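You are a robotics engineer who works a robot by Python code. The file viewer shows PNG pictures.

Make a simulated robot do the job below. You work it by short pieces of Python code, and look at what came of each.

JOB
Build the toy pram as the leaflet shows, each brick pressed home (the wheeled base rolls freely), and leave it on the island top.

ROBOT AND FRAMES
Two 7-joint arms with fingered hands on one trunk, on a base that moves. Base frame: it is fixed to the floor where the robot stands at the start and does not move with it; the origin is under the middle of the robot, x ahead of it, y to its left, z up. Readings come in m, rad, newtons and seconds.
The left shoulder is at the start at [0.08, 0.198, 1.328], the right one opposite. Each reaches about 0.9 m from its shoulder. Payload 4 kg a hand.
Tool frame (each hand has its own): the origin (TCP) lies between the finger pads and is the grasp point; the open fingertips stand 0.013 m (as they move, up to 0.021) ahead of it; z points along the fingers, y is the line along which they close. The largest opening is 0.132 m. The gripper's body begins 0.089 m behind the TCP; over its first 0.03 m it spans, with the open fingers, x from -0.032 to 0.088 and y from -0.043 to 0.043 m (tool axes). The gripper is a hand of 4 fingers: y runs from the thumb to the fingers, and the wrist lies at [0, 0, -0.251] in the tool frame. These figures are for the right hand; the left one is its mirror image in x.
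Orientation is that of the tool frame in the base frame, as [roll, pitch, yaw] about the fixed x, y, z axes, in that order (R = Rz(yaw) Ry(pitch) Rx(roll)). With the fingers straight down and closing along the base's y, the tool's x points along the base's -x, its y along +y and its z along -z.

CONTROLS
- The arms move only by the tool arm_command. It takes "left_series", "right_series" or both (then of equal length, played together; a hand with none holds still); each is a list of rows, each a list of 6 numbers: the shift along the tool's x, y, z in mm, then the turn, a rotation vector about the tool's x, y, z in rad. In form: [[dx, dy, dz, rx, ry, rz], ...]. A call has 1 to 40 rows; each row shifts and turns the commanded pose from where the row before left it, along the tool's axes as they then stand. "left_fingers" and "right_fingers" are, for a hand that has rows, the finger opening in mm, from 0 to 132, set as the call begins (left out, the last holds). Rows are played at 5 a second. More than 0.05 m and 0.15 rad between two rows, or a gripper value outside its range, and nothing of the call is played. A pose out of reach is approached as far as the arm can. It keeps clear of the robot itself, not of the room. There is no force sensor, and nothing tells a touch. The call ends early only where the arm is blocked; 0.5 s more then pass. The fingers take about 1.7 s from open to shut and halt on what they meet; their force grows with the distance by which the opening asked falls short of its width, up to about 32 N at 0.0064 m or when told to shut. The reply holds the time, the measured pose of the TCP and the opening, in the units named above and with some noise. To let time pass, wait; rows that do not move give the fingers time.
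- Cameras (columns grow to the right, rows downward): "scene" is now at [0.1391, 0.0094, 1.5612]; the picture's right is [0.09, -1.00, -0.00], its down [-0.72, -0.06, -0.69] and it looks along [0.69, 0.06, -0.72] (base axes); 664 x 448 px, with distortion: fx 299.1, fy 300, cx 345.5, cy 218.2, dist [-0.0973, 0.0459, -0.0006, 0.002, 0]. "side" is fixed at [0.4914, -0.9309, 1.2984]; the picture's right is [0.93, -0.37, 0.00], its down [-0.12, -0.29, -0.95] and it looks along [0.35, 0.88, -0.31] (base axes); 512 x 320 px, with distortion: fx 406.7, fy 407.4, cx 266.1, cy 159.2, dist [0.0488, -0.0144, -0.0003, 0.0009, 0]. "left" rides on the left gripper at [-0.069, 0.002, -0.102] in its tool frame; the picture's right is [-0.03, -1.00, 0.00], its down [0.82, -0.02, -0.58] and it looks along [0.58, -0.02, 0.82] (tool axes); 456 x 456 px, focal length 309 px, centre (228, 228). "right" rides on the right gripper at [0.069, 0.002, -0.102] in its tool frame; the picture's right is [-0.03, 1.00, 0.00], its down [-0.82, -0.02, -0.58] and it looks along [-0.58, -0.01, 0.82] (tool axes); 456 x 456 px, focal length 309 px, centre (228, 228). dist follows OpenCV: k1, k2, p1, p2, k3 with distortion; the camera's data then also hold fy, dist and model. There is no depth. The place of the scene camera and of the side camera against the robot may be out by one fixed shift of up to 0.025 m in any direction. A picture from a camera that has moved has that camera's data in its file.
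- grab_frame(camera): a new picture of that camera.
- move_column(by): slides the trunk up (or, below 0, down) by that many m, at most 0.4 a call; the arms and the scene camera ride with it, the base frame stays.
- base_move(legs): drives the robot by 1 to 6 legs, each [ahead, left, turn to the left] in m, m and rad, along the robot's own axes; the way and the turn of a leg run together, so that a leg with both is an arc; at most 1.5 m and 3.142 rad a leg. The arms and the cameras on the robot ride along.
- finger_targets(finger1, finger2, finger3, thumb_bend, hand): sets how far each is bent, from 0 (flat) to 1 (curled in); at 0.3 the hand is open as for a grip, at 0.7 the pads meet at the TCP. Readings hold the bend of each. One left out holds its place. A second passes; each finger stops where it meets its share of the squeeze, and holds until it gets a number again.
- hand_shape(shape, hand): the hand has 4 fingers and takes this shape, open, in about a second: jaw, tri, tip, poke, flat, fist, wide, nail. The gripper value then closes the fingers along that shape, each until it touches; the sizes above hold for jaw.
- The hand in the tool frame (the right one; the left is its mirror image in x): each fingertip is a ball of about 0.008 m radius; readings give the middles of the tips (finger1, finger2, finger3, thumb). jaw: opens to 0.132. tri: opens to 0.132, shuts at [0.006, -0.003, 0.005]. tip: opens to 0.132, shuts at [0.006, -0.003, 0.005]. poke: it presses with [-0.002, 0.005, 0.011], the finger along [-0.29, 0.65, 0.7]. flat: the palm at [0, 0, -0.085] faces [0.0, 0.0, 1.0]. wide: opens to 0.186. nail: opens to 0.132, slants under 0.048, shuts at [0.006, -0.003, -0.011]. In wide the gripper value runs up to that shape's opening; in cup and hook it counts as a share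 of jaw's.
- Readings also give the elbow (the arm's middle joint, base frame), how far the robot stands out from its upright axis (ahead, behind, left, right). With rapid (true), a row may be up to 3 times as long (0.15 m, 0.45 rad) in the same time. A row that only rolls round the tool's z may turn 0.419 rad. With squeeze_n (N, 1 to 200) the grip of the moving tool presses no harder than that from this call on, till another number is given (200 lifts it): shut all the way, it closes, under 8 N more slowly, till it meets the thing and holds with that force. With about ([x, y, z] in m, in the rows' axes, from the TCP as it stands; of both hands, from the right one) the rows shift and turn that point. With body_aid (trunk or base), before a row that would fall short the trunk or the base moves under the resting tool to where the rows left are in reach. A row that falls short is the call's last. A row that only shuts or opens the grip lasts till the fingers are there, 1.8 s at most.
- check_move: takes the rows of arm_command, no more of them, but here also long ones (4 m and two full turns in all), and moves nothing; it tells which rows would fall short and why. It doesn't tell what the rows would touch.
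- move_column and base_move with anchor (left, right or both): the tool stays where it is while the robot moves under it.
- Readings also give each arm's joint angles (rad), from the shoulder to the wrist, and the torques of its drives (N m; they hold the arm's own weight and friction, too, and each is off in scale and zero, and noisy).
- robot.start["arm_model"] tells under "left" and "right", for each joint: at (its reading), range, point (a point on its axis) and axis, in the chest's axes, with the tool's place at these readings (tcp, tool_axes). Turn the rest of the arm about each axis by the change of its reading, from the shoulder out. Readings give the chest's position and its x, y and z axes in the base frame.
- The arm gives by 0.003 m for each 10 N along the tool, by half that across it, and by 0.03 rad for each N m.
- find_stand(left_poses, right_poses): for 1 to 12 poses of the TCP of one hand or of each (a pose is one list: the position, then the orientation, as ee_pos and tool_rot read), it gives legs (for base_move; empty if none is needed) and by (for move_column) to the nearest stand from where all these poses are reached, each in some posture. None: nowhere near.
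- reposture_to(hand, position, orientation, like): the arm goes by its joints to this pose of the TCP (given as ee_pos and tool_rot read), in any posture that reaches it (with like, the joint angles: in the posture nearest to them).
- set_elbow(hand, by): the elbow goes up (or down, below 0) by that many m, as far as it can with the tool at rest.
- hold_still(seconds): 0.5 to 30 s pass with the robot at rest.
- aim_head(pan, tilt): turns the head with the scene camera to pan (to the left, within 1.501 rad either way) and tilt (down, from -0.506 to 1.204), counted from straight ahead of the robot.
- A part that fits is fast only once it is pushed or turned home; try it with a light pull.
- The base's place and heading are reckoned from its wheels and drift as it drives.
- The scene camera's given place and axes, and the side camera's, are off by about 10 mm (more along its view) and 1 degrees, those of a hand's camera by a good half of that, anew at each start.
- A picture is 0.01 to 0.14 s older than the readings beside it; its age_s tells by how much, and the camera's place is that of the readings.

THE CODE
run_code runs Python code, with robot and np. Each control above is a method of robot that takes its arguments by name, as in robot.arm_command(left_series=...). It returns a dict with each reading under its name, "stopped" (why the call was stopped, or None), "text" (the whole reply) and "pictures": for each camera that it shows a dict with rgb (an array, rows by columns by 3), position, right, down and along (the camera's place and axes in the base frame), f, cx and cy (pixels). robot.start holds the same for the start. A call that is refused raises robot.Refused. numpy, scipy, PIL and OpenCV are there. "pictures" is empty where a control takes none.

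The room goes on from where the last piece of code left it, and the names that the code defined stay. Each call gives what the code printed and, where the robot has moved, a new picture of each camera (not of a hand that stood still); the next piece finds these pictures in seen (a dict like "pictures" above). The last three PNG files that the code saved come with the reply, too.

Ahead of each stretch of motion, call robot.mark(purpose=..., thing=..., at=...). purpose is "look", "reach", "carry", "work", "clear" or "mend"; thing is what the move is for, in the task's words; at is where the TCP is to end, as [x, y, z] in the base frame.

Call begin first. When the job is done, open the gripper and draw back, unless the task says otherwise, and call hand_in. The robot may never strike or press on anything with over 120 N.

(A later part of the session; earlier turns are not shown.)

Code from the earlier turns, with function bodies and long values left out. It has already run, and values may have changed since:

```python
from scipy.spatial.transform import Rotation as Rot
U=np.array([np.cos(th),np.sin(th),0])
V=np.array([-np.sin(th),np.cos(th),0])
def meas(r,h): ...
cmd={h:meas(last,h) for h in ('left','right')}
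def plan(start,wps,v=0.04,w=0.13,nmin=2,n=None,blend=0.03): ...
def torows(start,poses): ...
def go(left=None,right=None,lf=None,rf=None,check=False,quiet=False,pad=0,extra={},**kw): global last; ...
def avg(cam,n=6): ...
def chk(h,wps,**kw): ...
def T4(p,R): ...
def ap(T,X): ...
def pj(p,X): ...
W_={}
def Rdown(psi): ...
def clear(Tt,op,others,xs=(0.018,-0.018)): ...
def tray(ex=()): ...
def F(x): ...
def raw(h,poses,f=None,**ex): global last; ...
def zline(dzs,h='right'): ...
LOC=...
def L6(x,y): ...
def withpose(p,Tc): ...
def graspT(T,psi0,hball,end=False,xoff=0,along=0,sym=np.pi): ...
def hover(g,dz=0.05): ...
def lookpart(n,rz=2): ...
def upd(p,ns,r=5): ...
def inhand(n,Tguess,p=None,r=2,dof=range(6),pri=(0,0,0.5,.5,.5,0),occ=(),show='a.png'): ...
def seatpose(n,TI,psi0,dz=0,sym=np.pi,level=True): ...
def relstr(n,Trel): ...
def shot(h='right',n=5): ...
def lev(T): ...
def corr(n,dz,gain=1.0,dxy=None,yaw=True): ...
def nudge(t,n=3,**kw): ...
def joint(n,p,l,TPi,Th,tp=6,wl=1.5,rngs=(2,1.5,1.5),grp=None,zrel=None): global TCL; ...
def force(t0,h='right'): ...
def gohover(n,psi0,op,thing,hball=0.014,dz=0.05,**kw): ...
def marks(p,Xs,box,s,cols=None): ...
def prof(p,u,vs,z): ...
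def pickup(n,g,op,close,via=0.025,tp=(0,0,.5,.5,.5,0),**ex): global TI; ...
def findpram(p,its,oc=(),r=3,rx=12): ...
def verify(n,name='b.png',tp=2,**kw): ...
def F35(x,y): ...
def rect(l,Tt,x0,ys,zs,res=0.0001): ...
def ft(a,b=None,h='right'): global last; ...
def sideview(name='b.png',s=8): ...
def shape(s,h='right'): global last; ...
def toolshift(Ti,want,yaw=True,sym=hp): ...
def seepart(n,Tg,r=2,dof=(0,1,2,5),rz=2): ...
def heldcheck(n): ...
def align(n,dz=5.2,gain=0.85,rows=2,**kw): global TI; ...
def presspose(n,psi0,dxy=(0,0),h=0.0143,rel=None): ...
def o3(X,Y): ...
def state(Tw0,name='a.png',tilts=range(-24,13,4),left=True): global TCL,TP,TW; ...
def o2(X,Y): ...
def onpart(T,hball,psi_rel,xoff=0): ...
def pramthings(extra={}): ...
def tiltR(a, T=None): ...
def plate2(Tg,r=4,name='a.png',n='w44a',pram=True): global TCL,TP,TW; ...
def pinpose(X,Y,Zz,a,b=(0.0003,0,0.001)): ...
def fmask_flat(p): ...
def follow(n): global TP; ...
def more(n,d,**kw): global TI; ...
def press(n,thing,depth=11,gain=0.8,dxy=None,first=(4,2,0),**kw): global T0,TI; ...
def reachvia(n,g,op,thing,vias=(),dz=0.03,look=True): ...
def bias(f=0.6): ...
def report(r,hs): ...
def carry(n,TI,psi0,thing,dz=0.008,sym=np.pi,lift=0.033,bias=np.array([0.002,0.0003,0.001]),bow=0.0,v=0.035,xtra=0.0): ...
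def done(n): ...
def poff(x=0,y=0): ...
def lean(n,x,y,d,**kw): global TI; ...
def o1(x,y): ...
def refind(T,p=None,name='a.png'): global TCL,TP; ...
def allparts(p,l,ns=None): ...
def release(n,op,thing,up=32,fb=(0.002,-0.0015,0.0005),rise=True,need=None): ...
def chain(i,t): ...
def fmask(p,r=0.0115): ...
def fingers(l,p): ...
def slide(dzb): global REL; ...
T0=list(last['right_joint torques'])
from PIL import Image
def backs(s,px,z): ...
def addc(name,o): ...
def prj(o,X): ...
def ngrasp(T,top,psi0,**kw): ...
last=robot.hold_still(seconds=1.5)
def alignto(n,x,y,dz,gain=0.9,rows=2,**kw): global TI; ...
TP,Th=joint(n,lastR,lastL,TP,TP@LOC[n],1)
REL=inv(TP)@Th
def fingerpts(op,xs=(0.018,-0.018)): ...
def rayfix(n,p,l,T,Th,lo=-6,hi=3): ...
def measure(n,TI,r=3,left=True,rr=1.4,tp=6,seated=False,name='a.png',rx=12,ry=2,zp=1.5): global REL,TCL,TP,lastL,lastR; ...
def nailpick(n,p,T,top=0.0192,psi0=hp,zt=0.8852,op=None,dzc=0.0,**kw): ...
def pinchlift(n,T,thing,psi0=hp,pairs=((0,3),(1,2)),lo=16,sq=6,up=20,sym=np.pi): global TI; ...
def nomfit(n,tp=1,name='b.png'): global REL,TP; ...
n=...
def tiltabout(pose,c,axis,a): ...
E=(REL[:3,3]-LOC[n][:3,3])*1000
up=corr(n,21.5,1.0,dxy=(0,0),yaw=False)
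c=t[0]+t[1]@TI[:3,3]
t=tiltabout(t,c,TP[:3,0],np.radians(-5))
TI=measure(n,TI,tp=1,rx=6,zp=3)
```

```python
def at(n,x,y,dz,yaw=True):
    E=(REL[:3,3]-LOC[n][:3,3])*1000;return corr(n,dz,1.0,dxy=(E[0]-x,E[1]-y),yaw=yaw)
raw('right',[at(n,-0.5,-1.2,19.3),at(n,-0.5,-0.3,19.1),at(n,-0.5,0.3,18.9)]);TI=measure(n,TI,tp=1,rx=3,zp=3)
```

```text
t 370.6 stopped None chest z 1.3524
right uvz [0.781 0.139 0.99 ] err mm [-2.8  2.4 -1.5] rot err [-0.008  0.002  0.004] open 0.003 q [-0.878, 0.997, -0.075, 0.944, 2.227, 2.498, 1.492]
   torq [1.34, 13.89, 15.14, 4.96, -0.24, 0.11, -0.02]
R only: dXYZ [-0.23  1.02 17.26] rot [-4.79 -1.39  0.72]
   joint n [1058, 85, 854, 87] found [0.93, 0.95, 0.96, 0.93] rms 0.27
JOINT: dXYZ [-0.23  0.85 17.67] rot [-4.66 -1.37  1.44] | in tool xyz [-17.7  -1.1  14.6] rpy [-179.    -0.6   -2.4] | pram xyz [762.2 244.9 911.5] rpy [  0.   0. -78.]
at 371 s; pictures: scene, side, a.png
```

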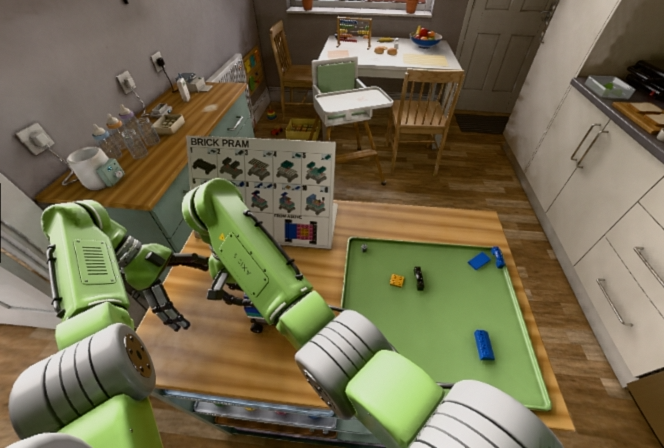

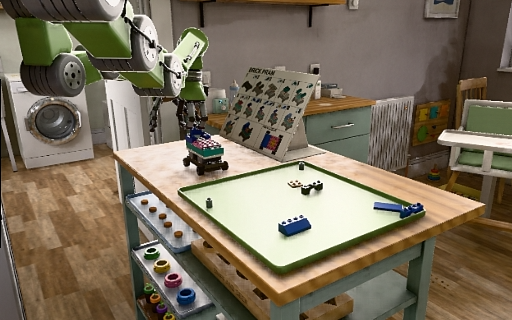

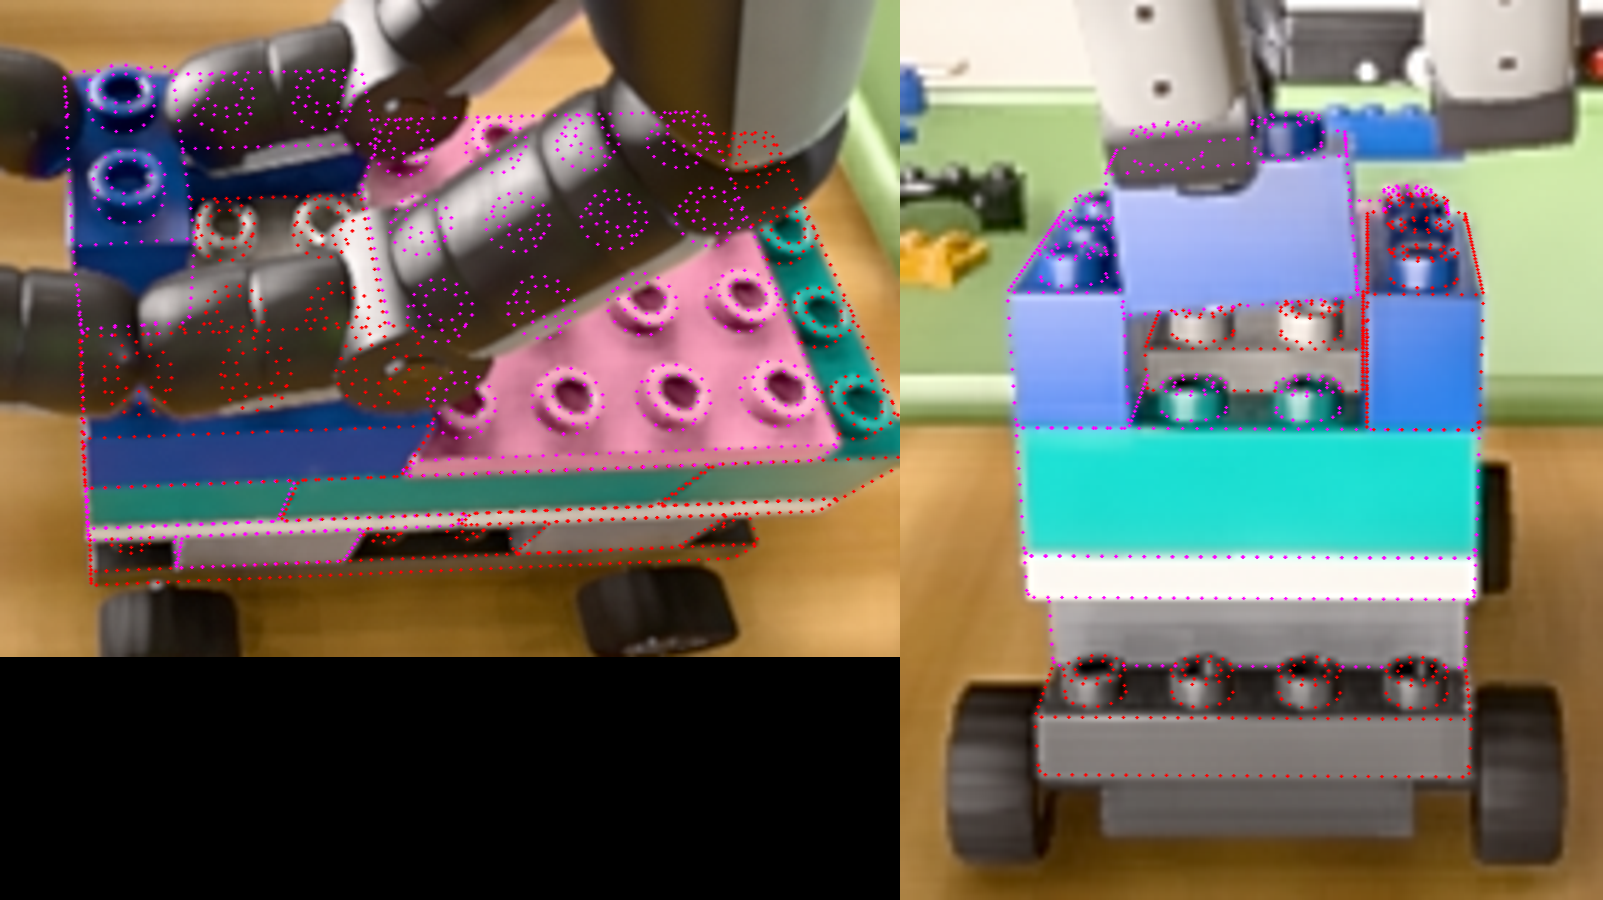

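```python
t=at(n,-0.5,-0.1,6.0);t=tiltabout(t,t[0]+t[1]@TI[:3,3],TP[:3,0],np.radians(1.2))
raw('right',plan(cmd['right'],[t],n=4));print(last['right_fingertips']);TI=measure(n,TI,tp=1,rx=4,zp=3)
```

```text
t 371.8 stopped None chest z 1.3525
right uvz [0.78  0.137 0.98 ] err mm [-1.9  0.5 -0.1] rot err [-0.005 -0.     0.004] open 0.003 q [-0.887, 0.967, -0.079, 0.976, 2.243, 2.452, 1.552]
   torq [0.7, 13.06, 15.55, 5.15, -0.13, 0.28, -0.01]
[[0.0183, 0.0054, -0.0119], [-0.0181, 0.0131, -0.0107], [-0.0183, -0.013, -0.0117], [0.0187, -0.0065, -0.0115]]
R only: dXYZ [-0.15 -2.25  9.35] rot [-3.34 -1.28 -1.83]
   joint n [1006, 85, 779, 88] found [0.94, 0.92, 0.94, 0.98] rms 0.30
JOINT: dXYZ [0.27 0.37 6.76] rot [-2.32 -1.24 -0.75] | in tool xyz [-18.3  -1.   14.8] rpy [-179.    -1.5   -1.4] | pram xyz [763.  243.8 912. ] rpy [  0.    0.  -78.2]
at 372 s; pictures: scene, right, side, a.png
```

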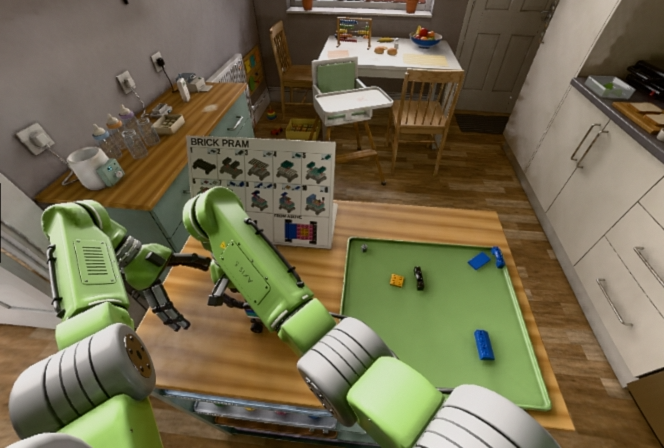

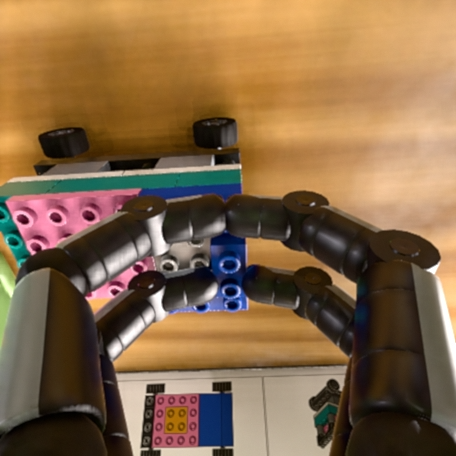

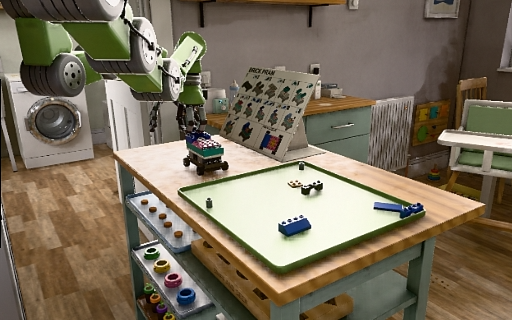

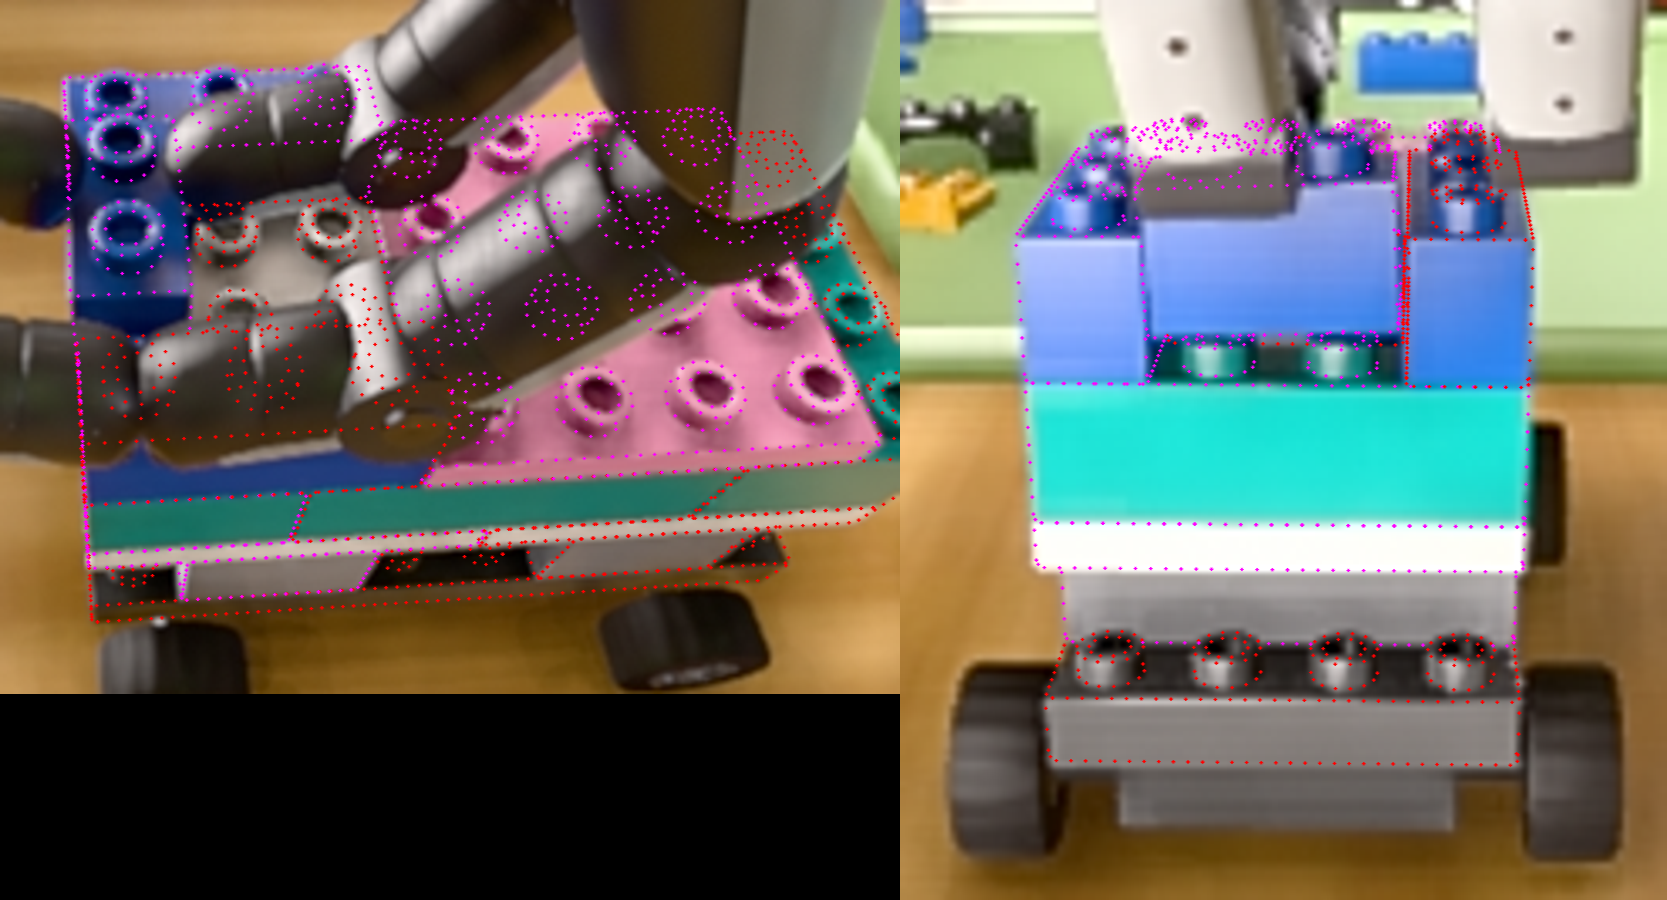

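```python
press(n,'blue 1x2 brick',depth=5,gain=1.0,dxy=(0.5,0.5),first=(5,3,1.5,0),tp=1,zp=3)
```

```text
t 373.5 stopped None chest z 1.3515
right uvz [0.78  0.141 0.971] err mm [-2.3  3.6  2.7] rot err [-0.003 -0.007  0.001] open 0.0036 q [-0.89, 0.976, -0.096, 0.955, 2.285, 2.389, 1.588]
   torq [1.8, 10.83, 11.56, 3.58, -0.32, -0.06, 0.04]
F 5.638056249508019 [[0.0183, 0.0054, -0.0119], [-0.0186, 0.0122, -0.0108], [-0.019, -0.0139, -0.0108], [0.0187, -0.0065, -0.0115]]
R only: dXYZ [ 0.58 -2.58  2.56] rot [-1.8  -1.2  -0.84]
   joint n [903, 81, 702, 49] found [0.92, 0.93, 0.96, 0.98] rms 0.31
JOINT: dXYZ [ 0.65  0.54 -0.56] rot [-1.02 -1.07 -0.64] | in tool xyz [-18.6  -1.3  13.6] rpy [-179.2   -2.4   -0.9] | pram xyz [762.3 247.6 911.7] rpy [  0.    0.  -78.2]
at 373 s; pictures: scene, right, side, b.png
```

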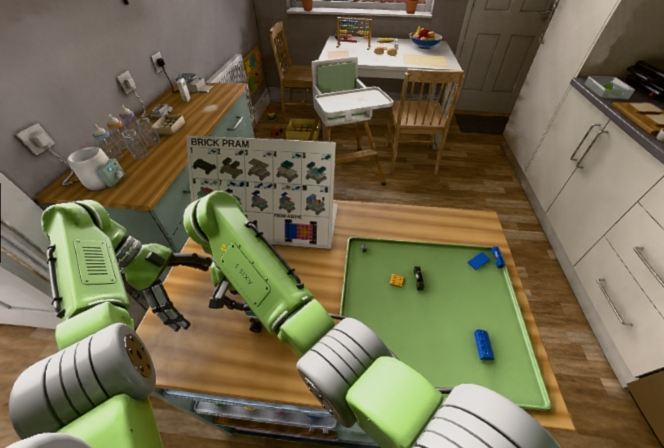

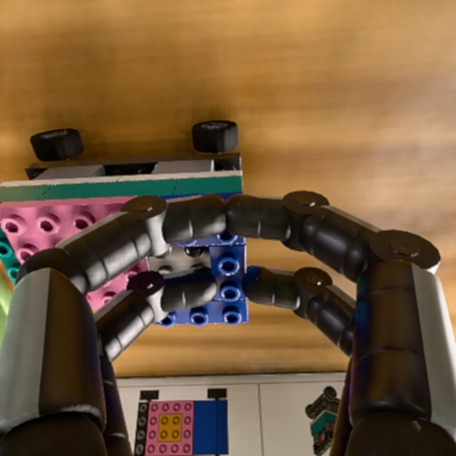

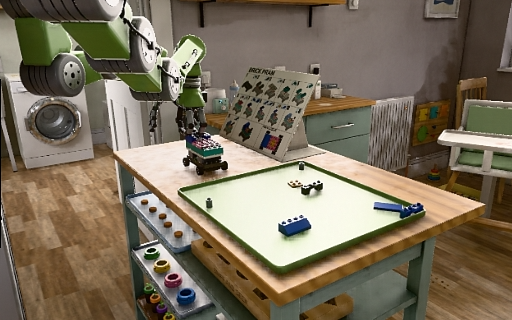

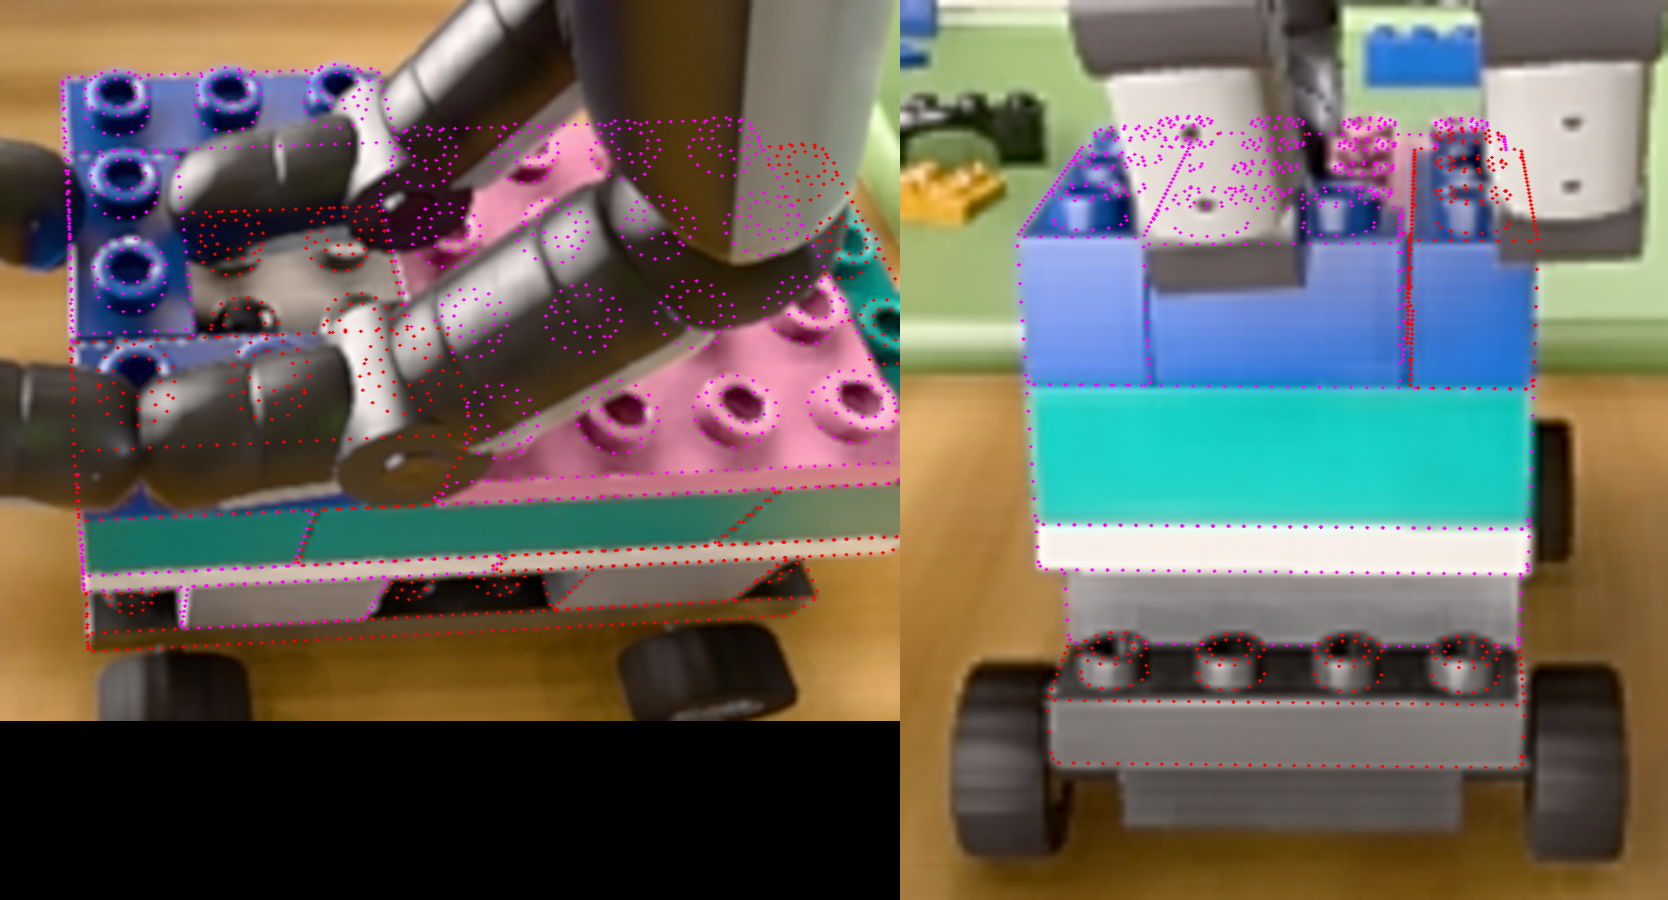

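```python
raw('right',zline([-1.5,-3]));print('F',force(T0),last['right_fingertips']);follow(n);TI=measure(n,TI,tp=1,zp=3,rx=2,r=1);nomfit(n)
def lcrop(l,name,s=10,pad=8):
    X=np.array([[x,y,z] for x in(-.064,.064) for y in(-.032,.032) for z in (0.02,0.095)]);q=pj(l,ap(TP,X));a=np.maximum(q.min(0)-pad,0).astype(int);b=(q.max(0)+pad).astype(int)
    im=Image.fromarray(np.clip(l['rgb'][a[1]:b[1],a[0]:b[0]],0,255).astype(np.uint8));im.resize((im.width*s,im.height*s),Image.BICUBIC).save(name)
lcrop(lastL,'c.png')
```

```text
t 374.3 stopped None chest z 1.3516
right uvz [0.779 0.14  0.969] err mm [-2.7  2.8  4.5] rot err [ 0.001 -0.007 -0.   ] open 0.0038 q [-0.89, 0.972, -0.096, 0.958, 2.293, 2.381, 1.593]
   torq [1.06, 9.15, 9.82, 2.48, -0.54, 0.02, -0.13]
F 8.941566789250583 [[0.0183, 0.0054, -0.0119], [-0.0182, 0.0134, -0.0112], [-0.0179, -0.0131, -0.0123], [0.0187, -0.0065, -0.0115]]
R only: dXYZ [ 1.45  1.22 -1.46] rot [ 0.47 -6.43 -1.11]
   joint n [884, 94, 670, 61] found [0.87, 0.93, 0.94, 0.89] rms 0.33
JOINT: dXYZ [ 1.35 -0.61  0.4 ] rot [ 0.32 -6.43 -0.8 ] | in tool xyz [-17.   -3.   10.9] rpy [-173.6   -3.7   -1.6] | pram xyz [762.3 245.9 912.3] rpy [  0.    0.  -77.5]
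   joint n [889, 99, 677, 79] found [0.86, 0.94, 0.95, 0.9] rms 0.33
from nominal: dXYZ [-0.93 -0.44 -0.25] rot [-0.34 -0.3  -0.35]
at 374 s; pictures: scene, side, a.png, b.png, c.png
```

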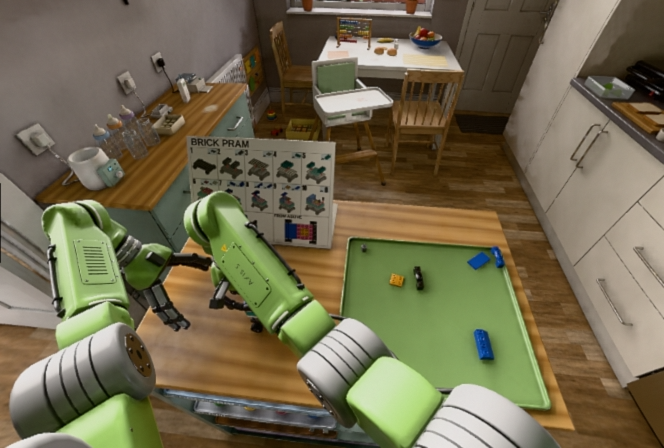

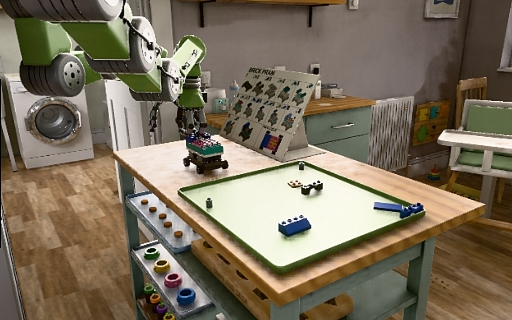

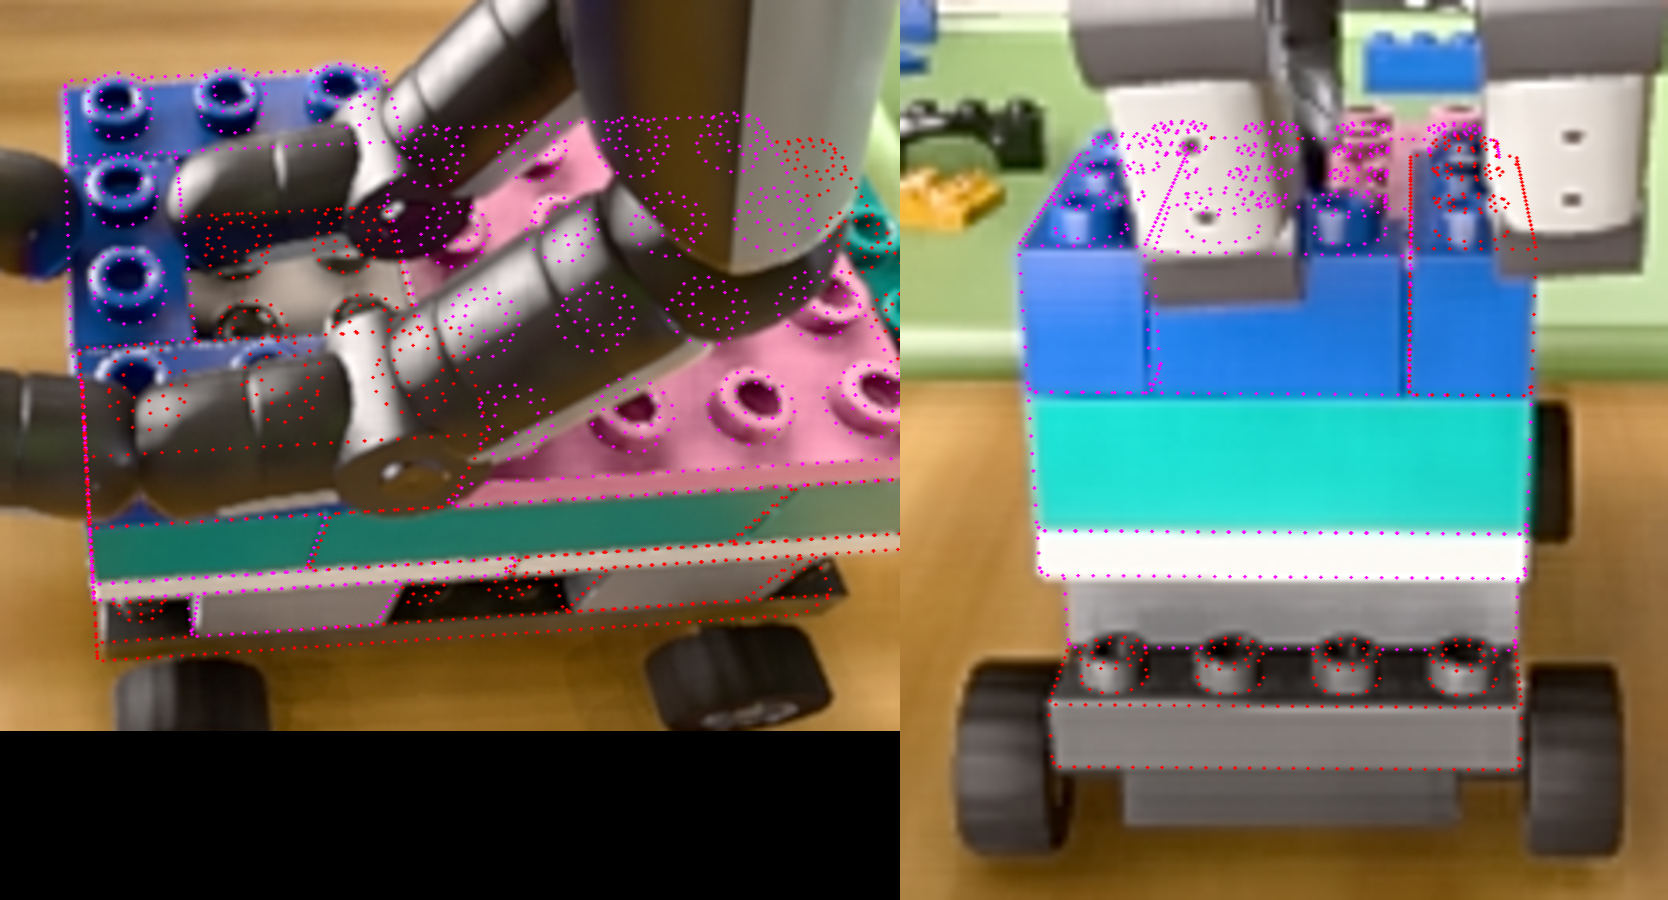

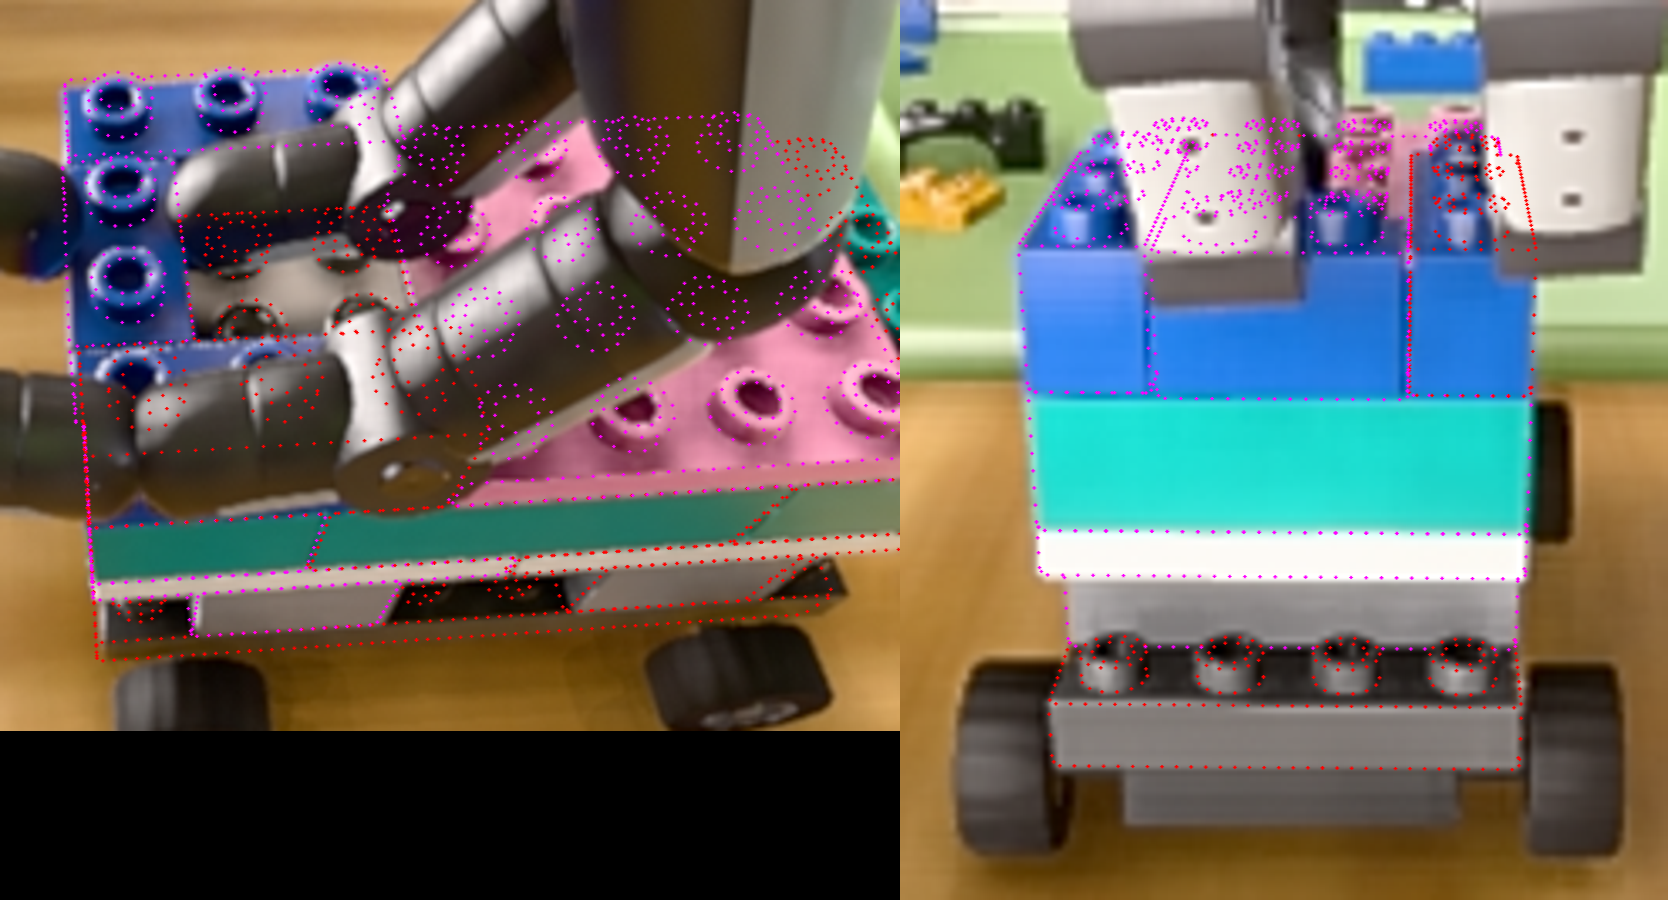

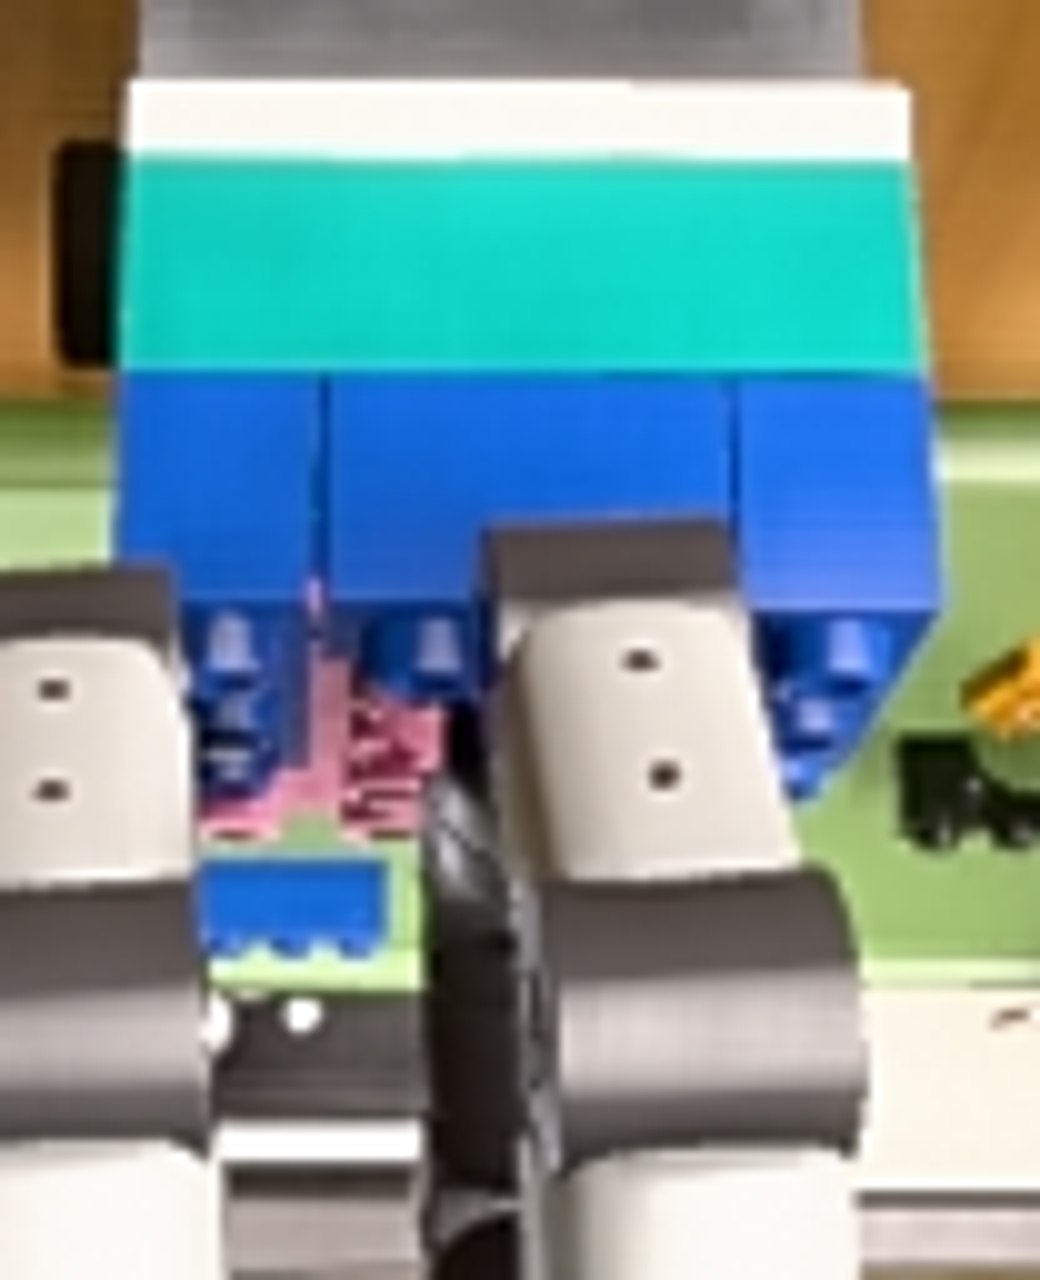

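```python
pm=meas(last,'right')[0];p0,R0=cmd['right'];t=pm+np.array([0.002,-0.0015,0.002])
robot.mark(purpose='clear',thing='blue 1x2 brick',at=F(pm+[0,0,0.03]))
raw('right',[(p0+(t-p0)*f,R0) for f in (0.35,0.7,1.0)])
ok=release(n,20,'blue 1x2 brick',up=24,need=15,fb=(0,0,-1))
if ok: verify(n,rx=6,tp=1);nomfit(n)
```

```text
t 375.2 stopped None chest z 1.3511
right uvz [0.779 0.139 0.973] err mm [-1.7  0.   1.1] rot err [-0.003  0.    -0.   ] open 0.0033 q [-0.888, 0.967, -0.089, 0.963, 2.276, 2.409, 1.574]
   torq [0.77, 12.46, 14.44, 4.77, -0.17, 0.57, -0.1]
t 376.6 stopped None chest z 1.3512
right uvz [0.78  0.139 0.973] err mm [-1.3  0.5  0.5] rot err [-0.003  0.001 -0.   ] open 0.0203 q [-0.888, 0.969, -0.087, 0.963, 2.272, 2.416, 1.571]
   torq [0.32, 13.33, 15.25, 5.06, -0.27, 0.39, -0.12]
tips [ 17.3  18.  -18.7 -17.6]
t 377.7 stopped None chest z 1.3512
right uvz [0.778 0.14  0.995] err mm [-3.4  0.9 -1.3] rot err [-0.003  0.001 -0.   ] open 0.0203 q [-0.89, 0.97, -0.047, 0.976, 2.192, 2.524, 1.494]
   torq [1.18, 13.67, 15.3, 4.59, -0.12, 0.24, -0.06]
R only: dXYZ [-0.27 -4.43  4.95] rot [-2.78  0.21 -0.69]
   joint n [1364, 145, 865, 121] found [0.95, 0.97, 0.96, 0.95] rms 0.29
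JOINT: dXYZ [-0.17 -0.89  0.06] rot [-2.27  0.43 -0.76] | in tool xyz [-20.   -4.5  37. ] rpy [179.4  -1.6  -0.6] | pram xyz [762.  242.2 912.2] rpy [  0.    0.  -78.5]
   joint n [1366, 145, 897, 133] found [0.95, 0.98, 0.97, 0.95] rms 0.28
from nominal: dXYZ [-0.13 -0.09 -0.05] rot [-0.08  0.35 -0.75]
at 378 s; pictures: scene, right, side, b.png
```

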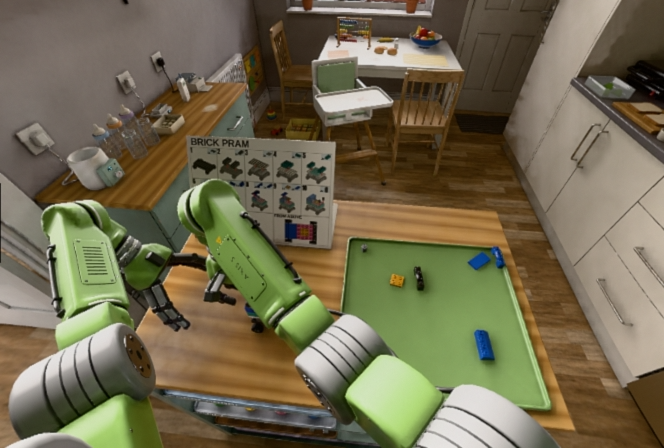

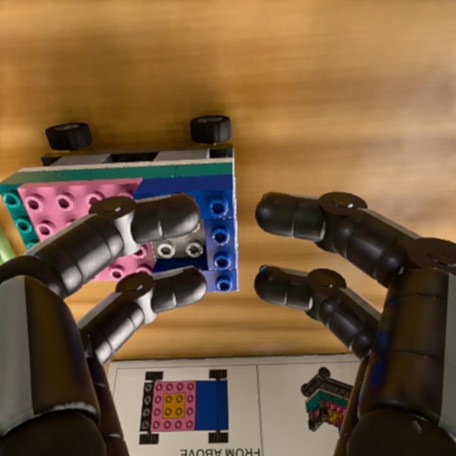

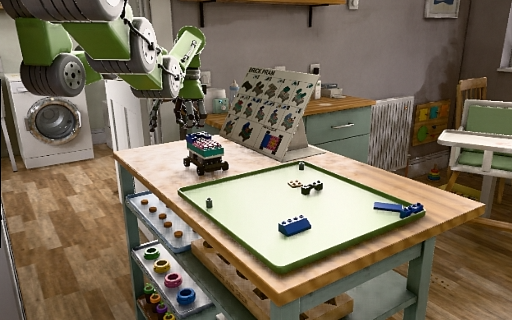

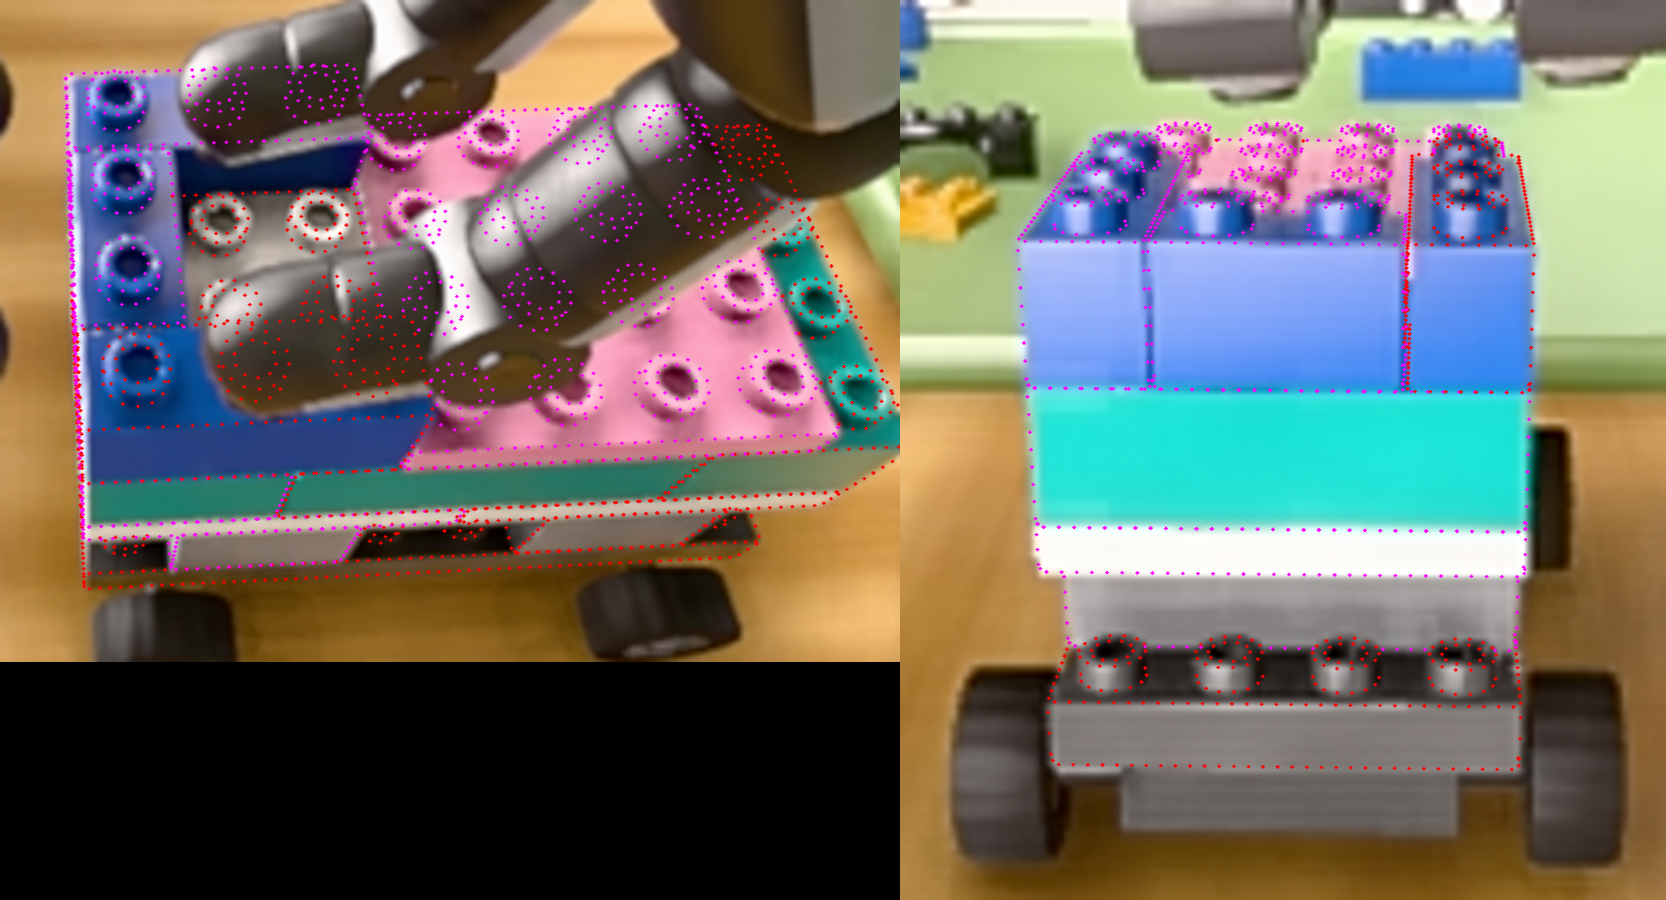

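```python
done('b12');n='barch'
s=avg('scene',8);Image.fromarray(np.clip(s['rgb'][225:290,450:530],0,255).astype(np.uint8)).resize((960,780),Image.BICUBIC).save('a.png')
sd_=avg('side',8);Image.fromarray(np.clip(sd_['rgb'][190:235,360:440],0,255).astype(np.uint8)).resize((1120,630),Image.BICUBIC).save('b.png')
g=ngrasp(W_[n],0.0192-0.0018,0);print(g[0]@U,g[0]@V,g[0][2],clear(T4(*g),0.02,tray([n])))
via=(0.86*U-0.1*V+np.array([0,0,0.99]),Rdown(0))
def fullchk(W):
    pl=plan(cmd['right'],W,n=30);return robot.check_move(right_series=torows(cmd['right'],pl))['text'][:700]
print(fullchk([via,hover(g,0.02),g]))
for a in (3,6,9):
    gt=tiltabout(g,g[0],V,np.radians(-a));print(a,(gt[1][:,2]@U),fullchk([via,hover(gt,0.02),gt])[:200])
eul=lambda R:F(Rot.from_matrix(R).as_euler('xyz'))
print(robot.find_stand(right_poses=[F(g[0])+eul(g[1]),F(g[0]+[0,0,0.02])+eul(g[1])]))
```

```text
built ['base', 'greyA', 'greyB', 'w44a', 'w44b', 'tealD', 'tealB', 'tealA', 'tealC', 'pink', 'w22', 'b13a', 'b13b', 'b12']
1.0240568361087194 -0.4948082445024147 0.8991121819388435 [(14.1, 'tile'), (170.5, 'karch'), (200.3, 'slope')]
right hand would fall short: row 28, 29 (row 28: the arm is stretched; short by 0.008 m and 0.0 rad; the last pose is in reach with the trunk moved by -0.1 m; with body_aid the robot looks for a place from which the rows are in reach)
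right fingertips at the last pose, as now bent (base frame): [[1.083, -0.255, 0.911], [1.118, -0.247, 0.911], [1.126, -0.282, 0.911], [1.09, -0.291, 0.911]]
3 0.05233595624294382 right hand would fall short: row 29 (row 29: the arm is stretched; short by 0.005 m and 0.0 rad; the last pose is in reach with the trunk moved by -0.05 m; with body_aid the robot looks for a place fr
6 0.10452846326765347 every row is in reach
right fingertips at the last pose, as now bent (base frame): [[1.082, -0.256, 0.909], [1.117, -0.248, 0.913], [1.125, -0.283, 0.913], [1.089, -0.291, 0.909]]
9 0.15643446504023084 every row is in reach
right fingertips at the last pose, as now bent (base frame): [[1.082, -0.256, 0.909], [1.116, -0.248, 0.914], [1.124, -0.283, 0.914], [1.089, -0.291, 0.909]]
{'stopped': None, 'text': 'legs: [[0.0, -0.45, 0.0], [0.0, 0.0, 1.047]]\nby: -0.1', 'legs': [[0.0, -0.45, 0.0], [0.0, 0.0, 1.047]], 'by': -0.1, 'pictures': {}}
at 378 s; pictures: scene, side, a.png, b.png
```

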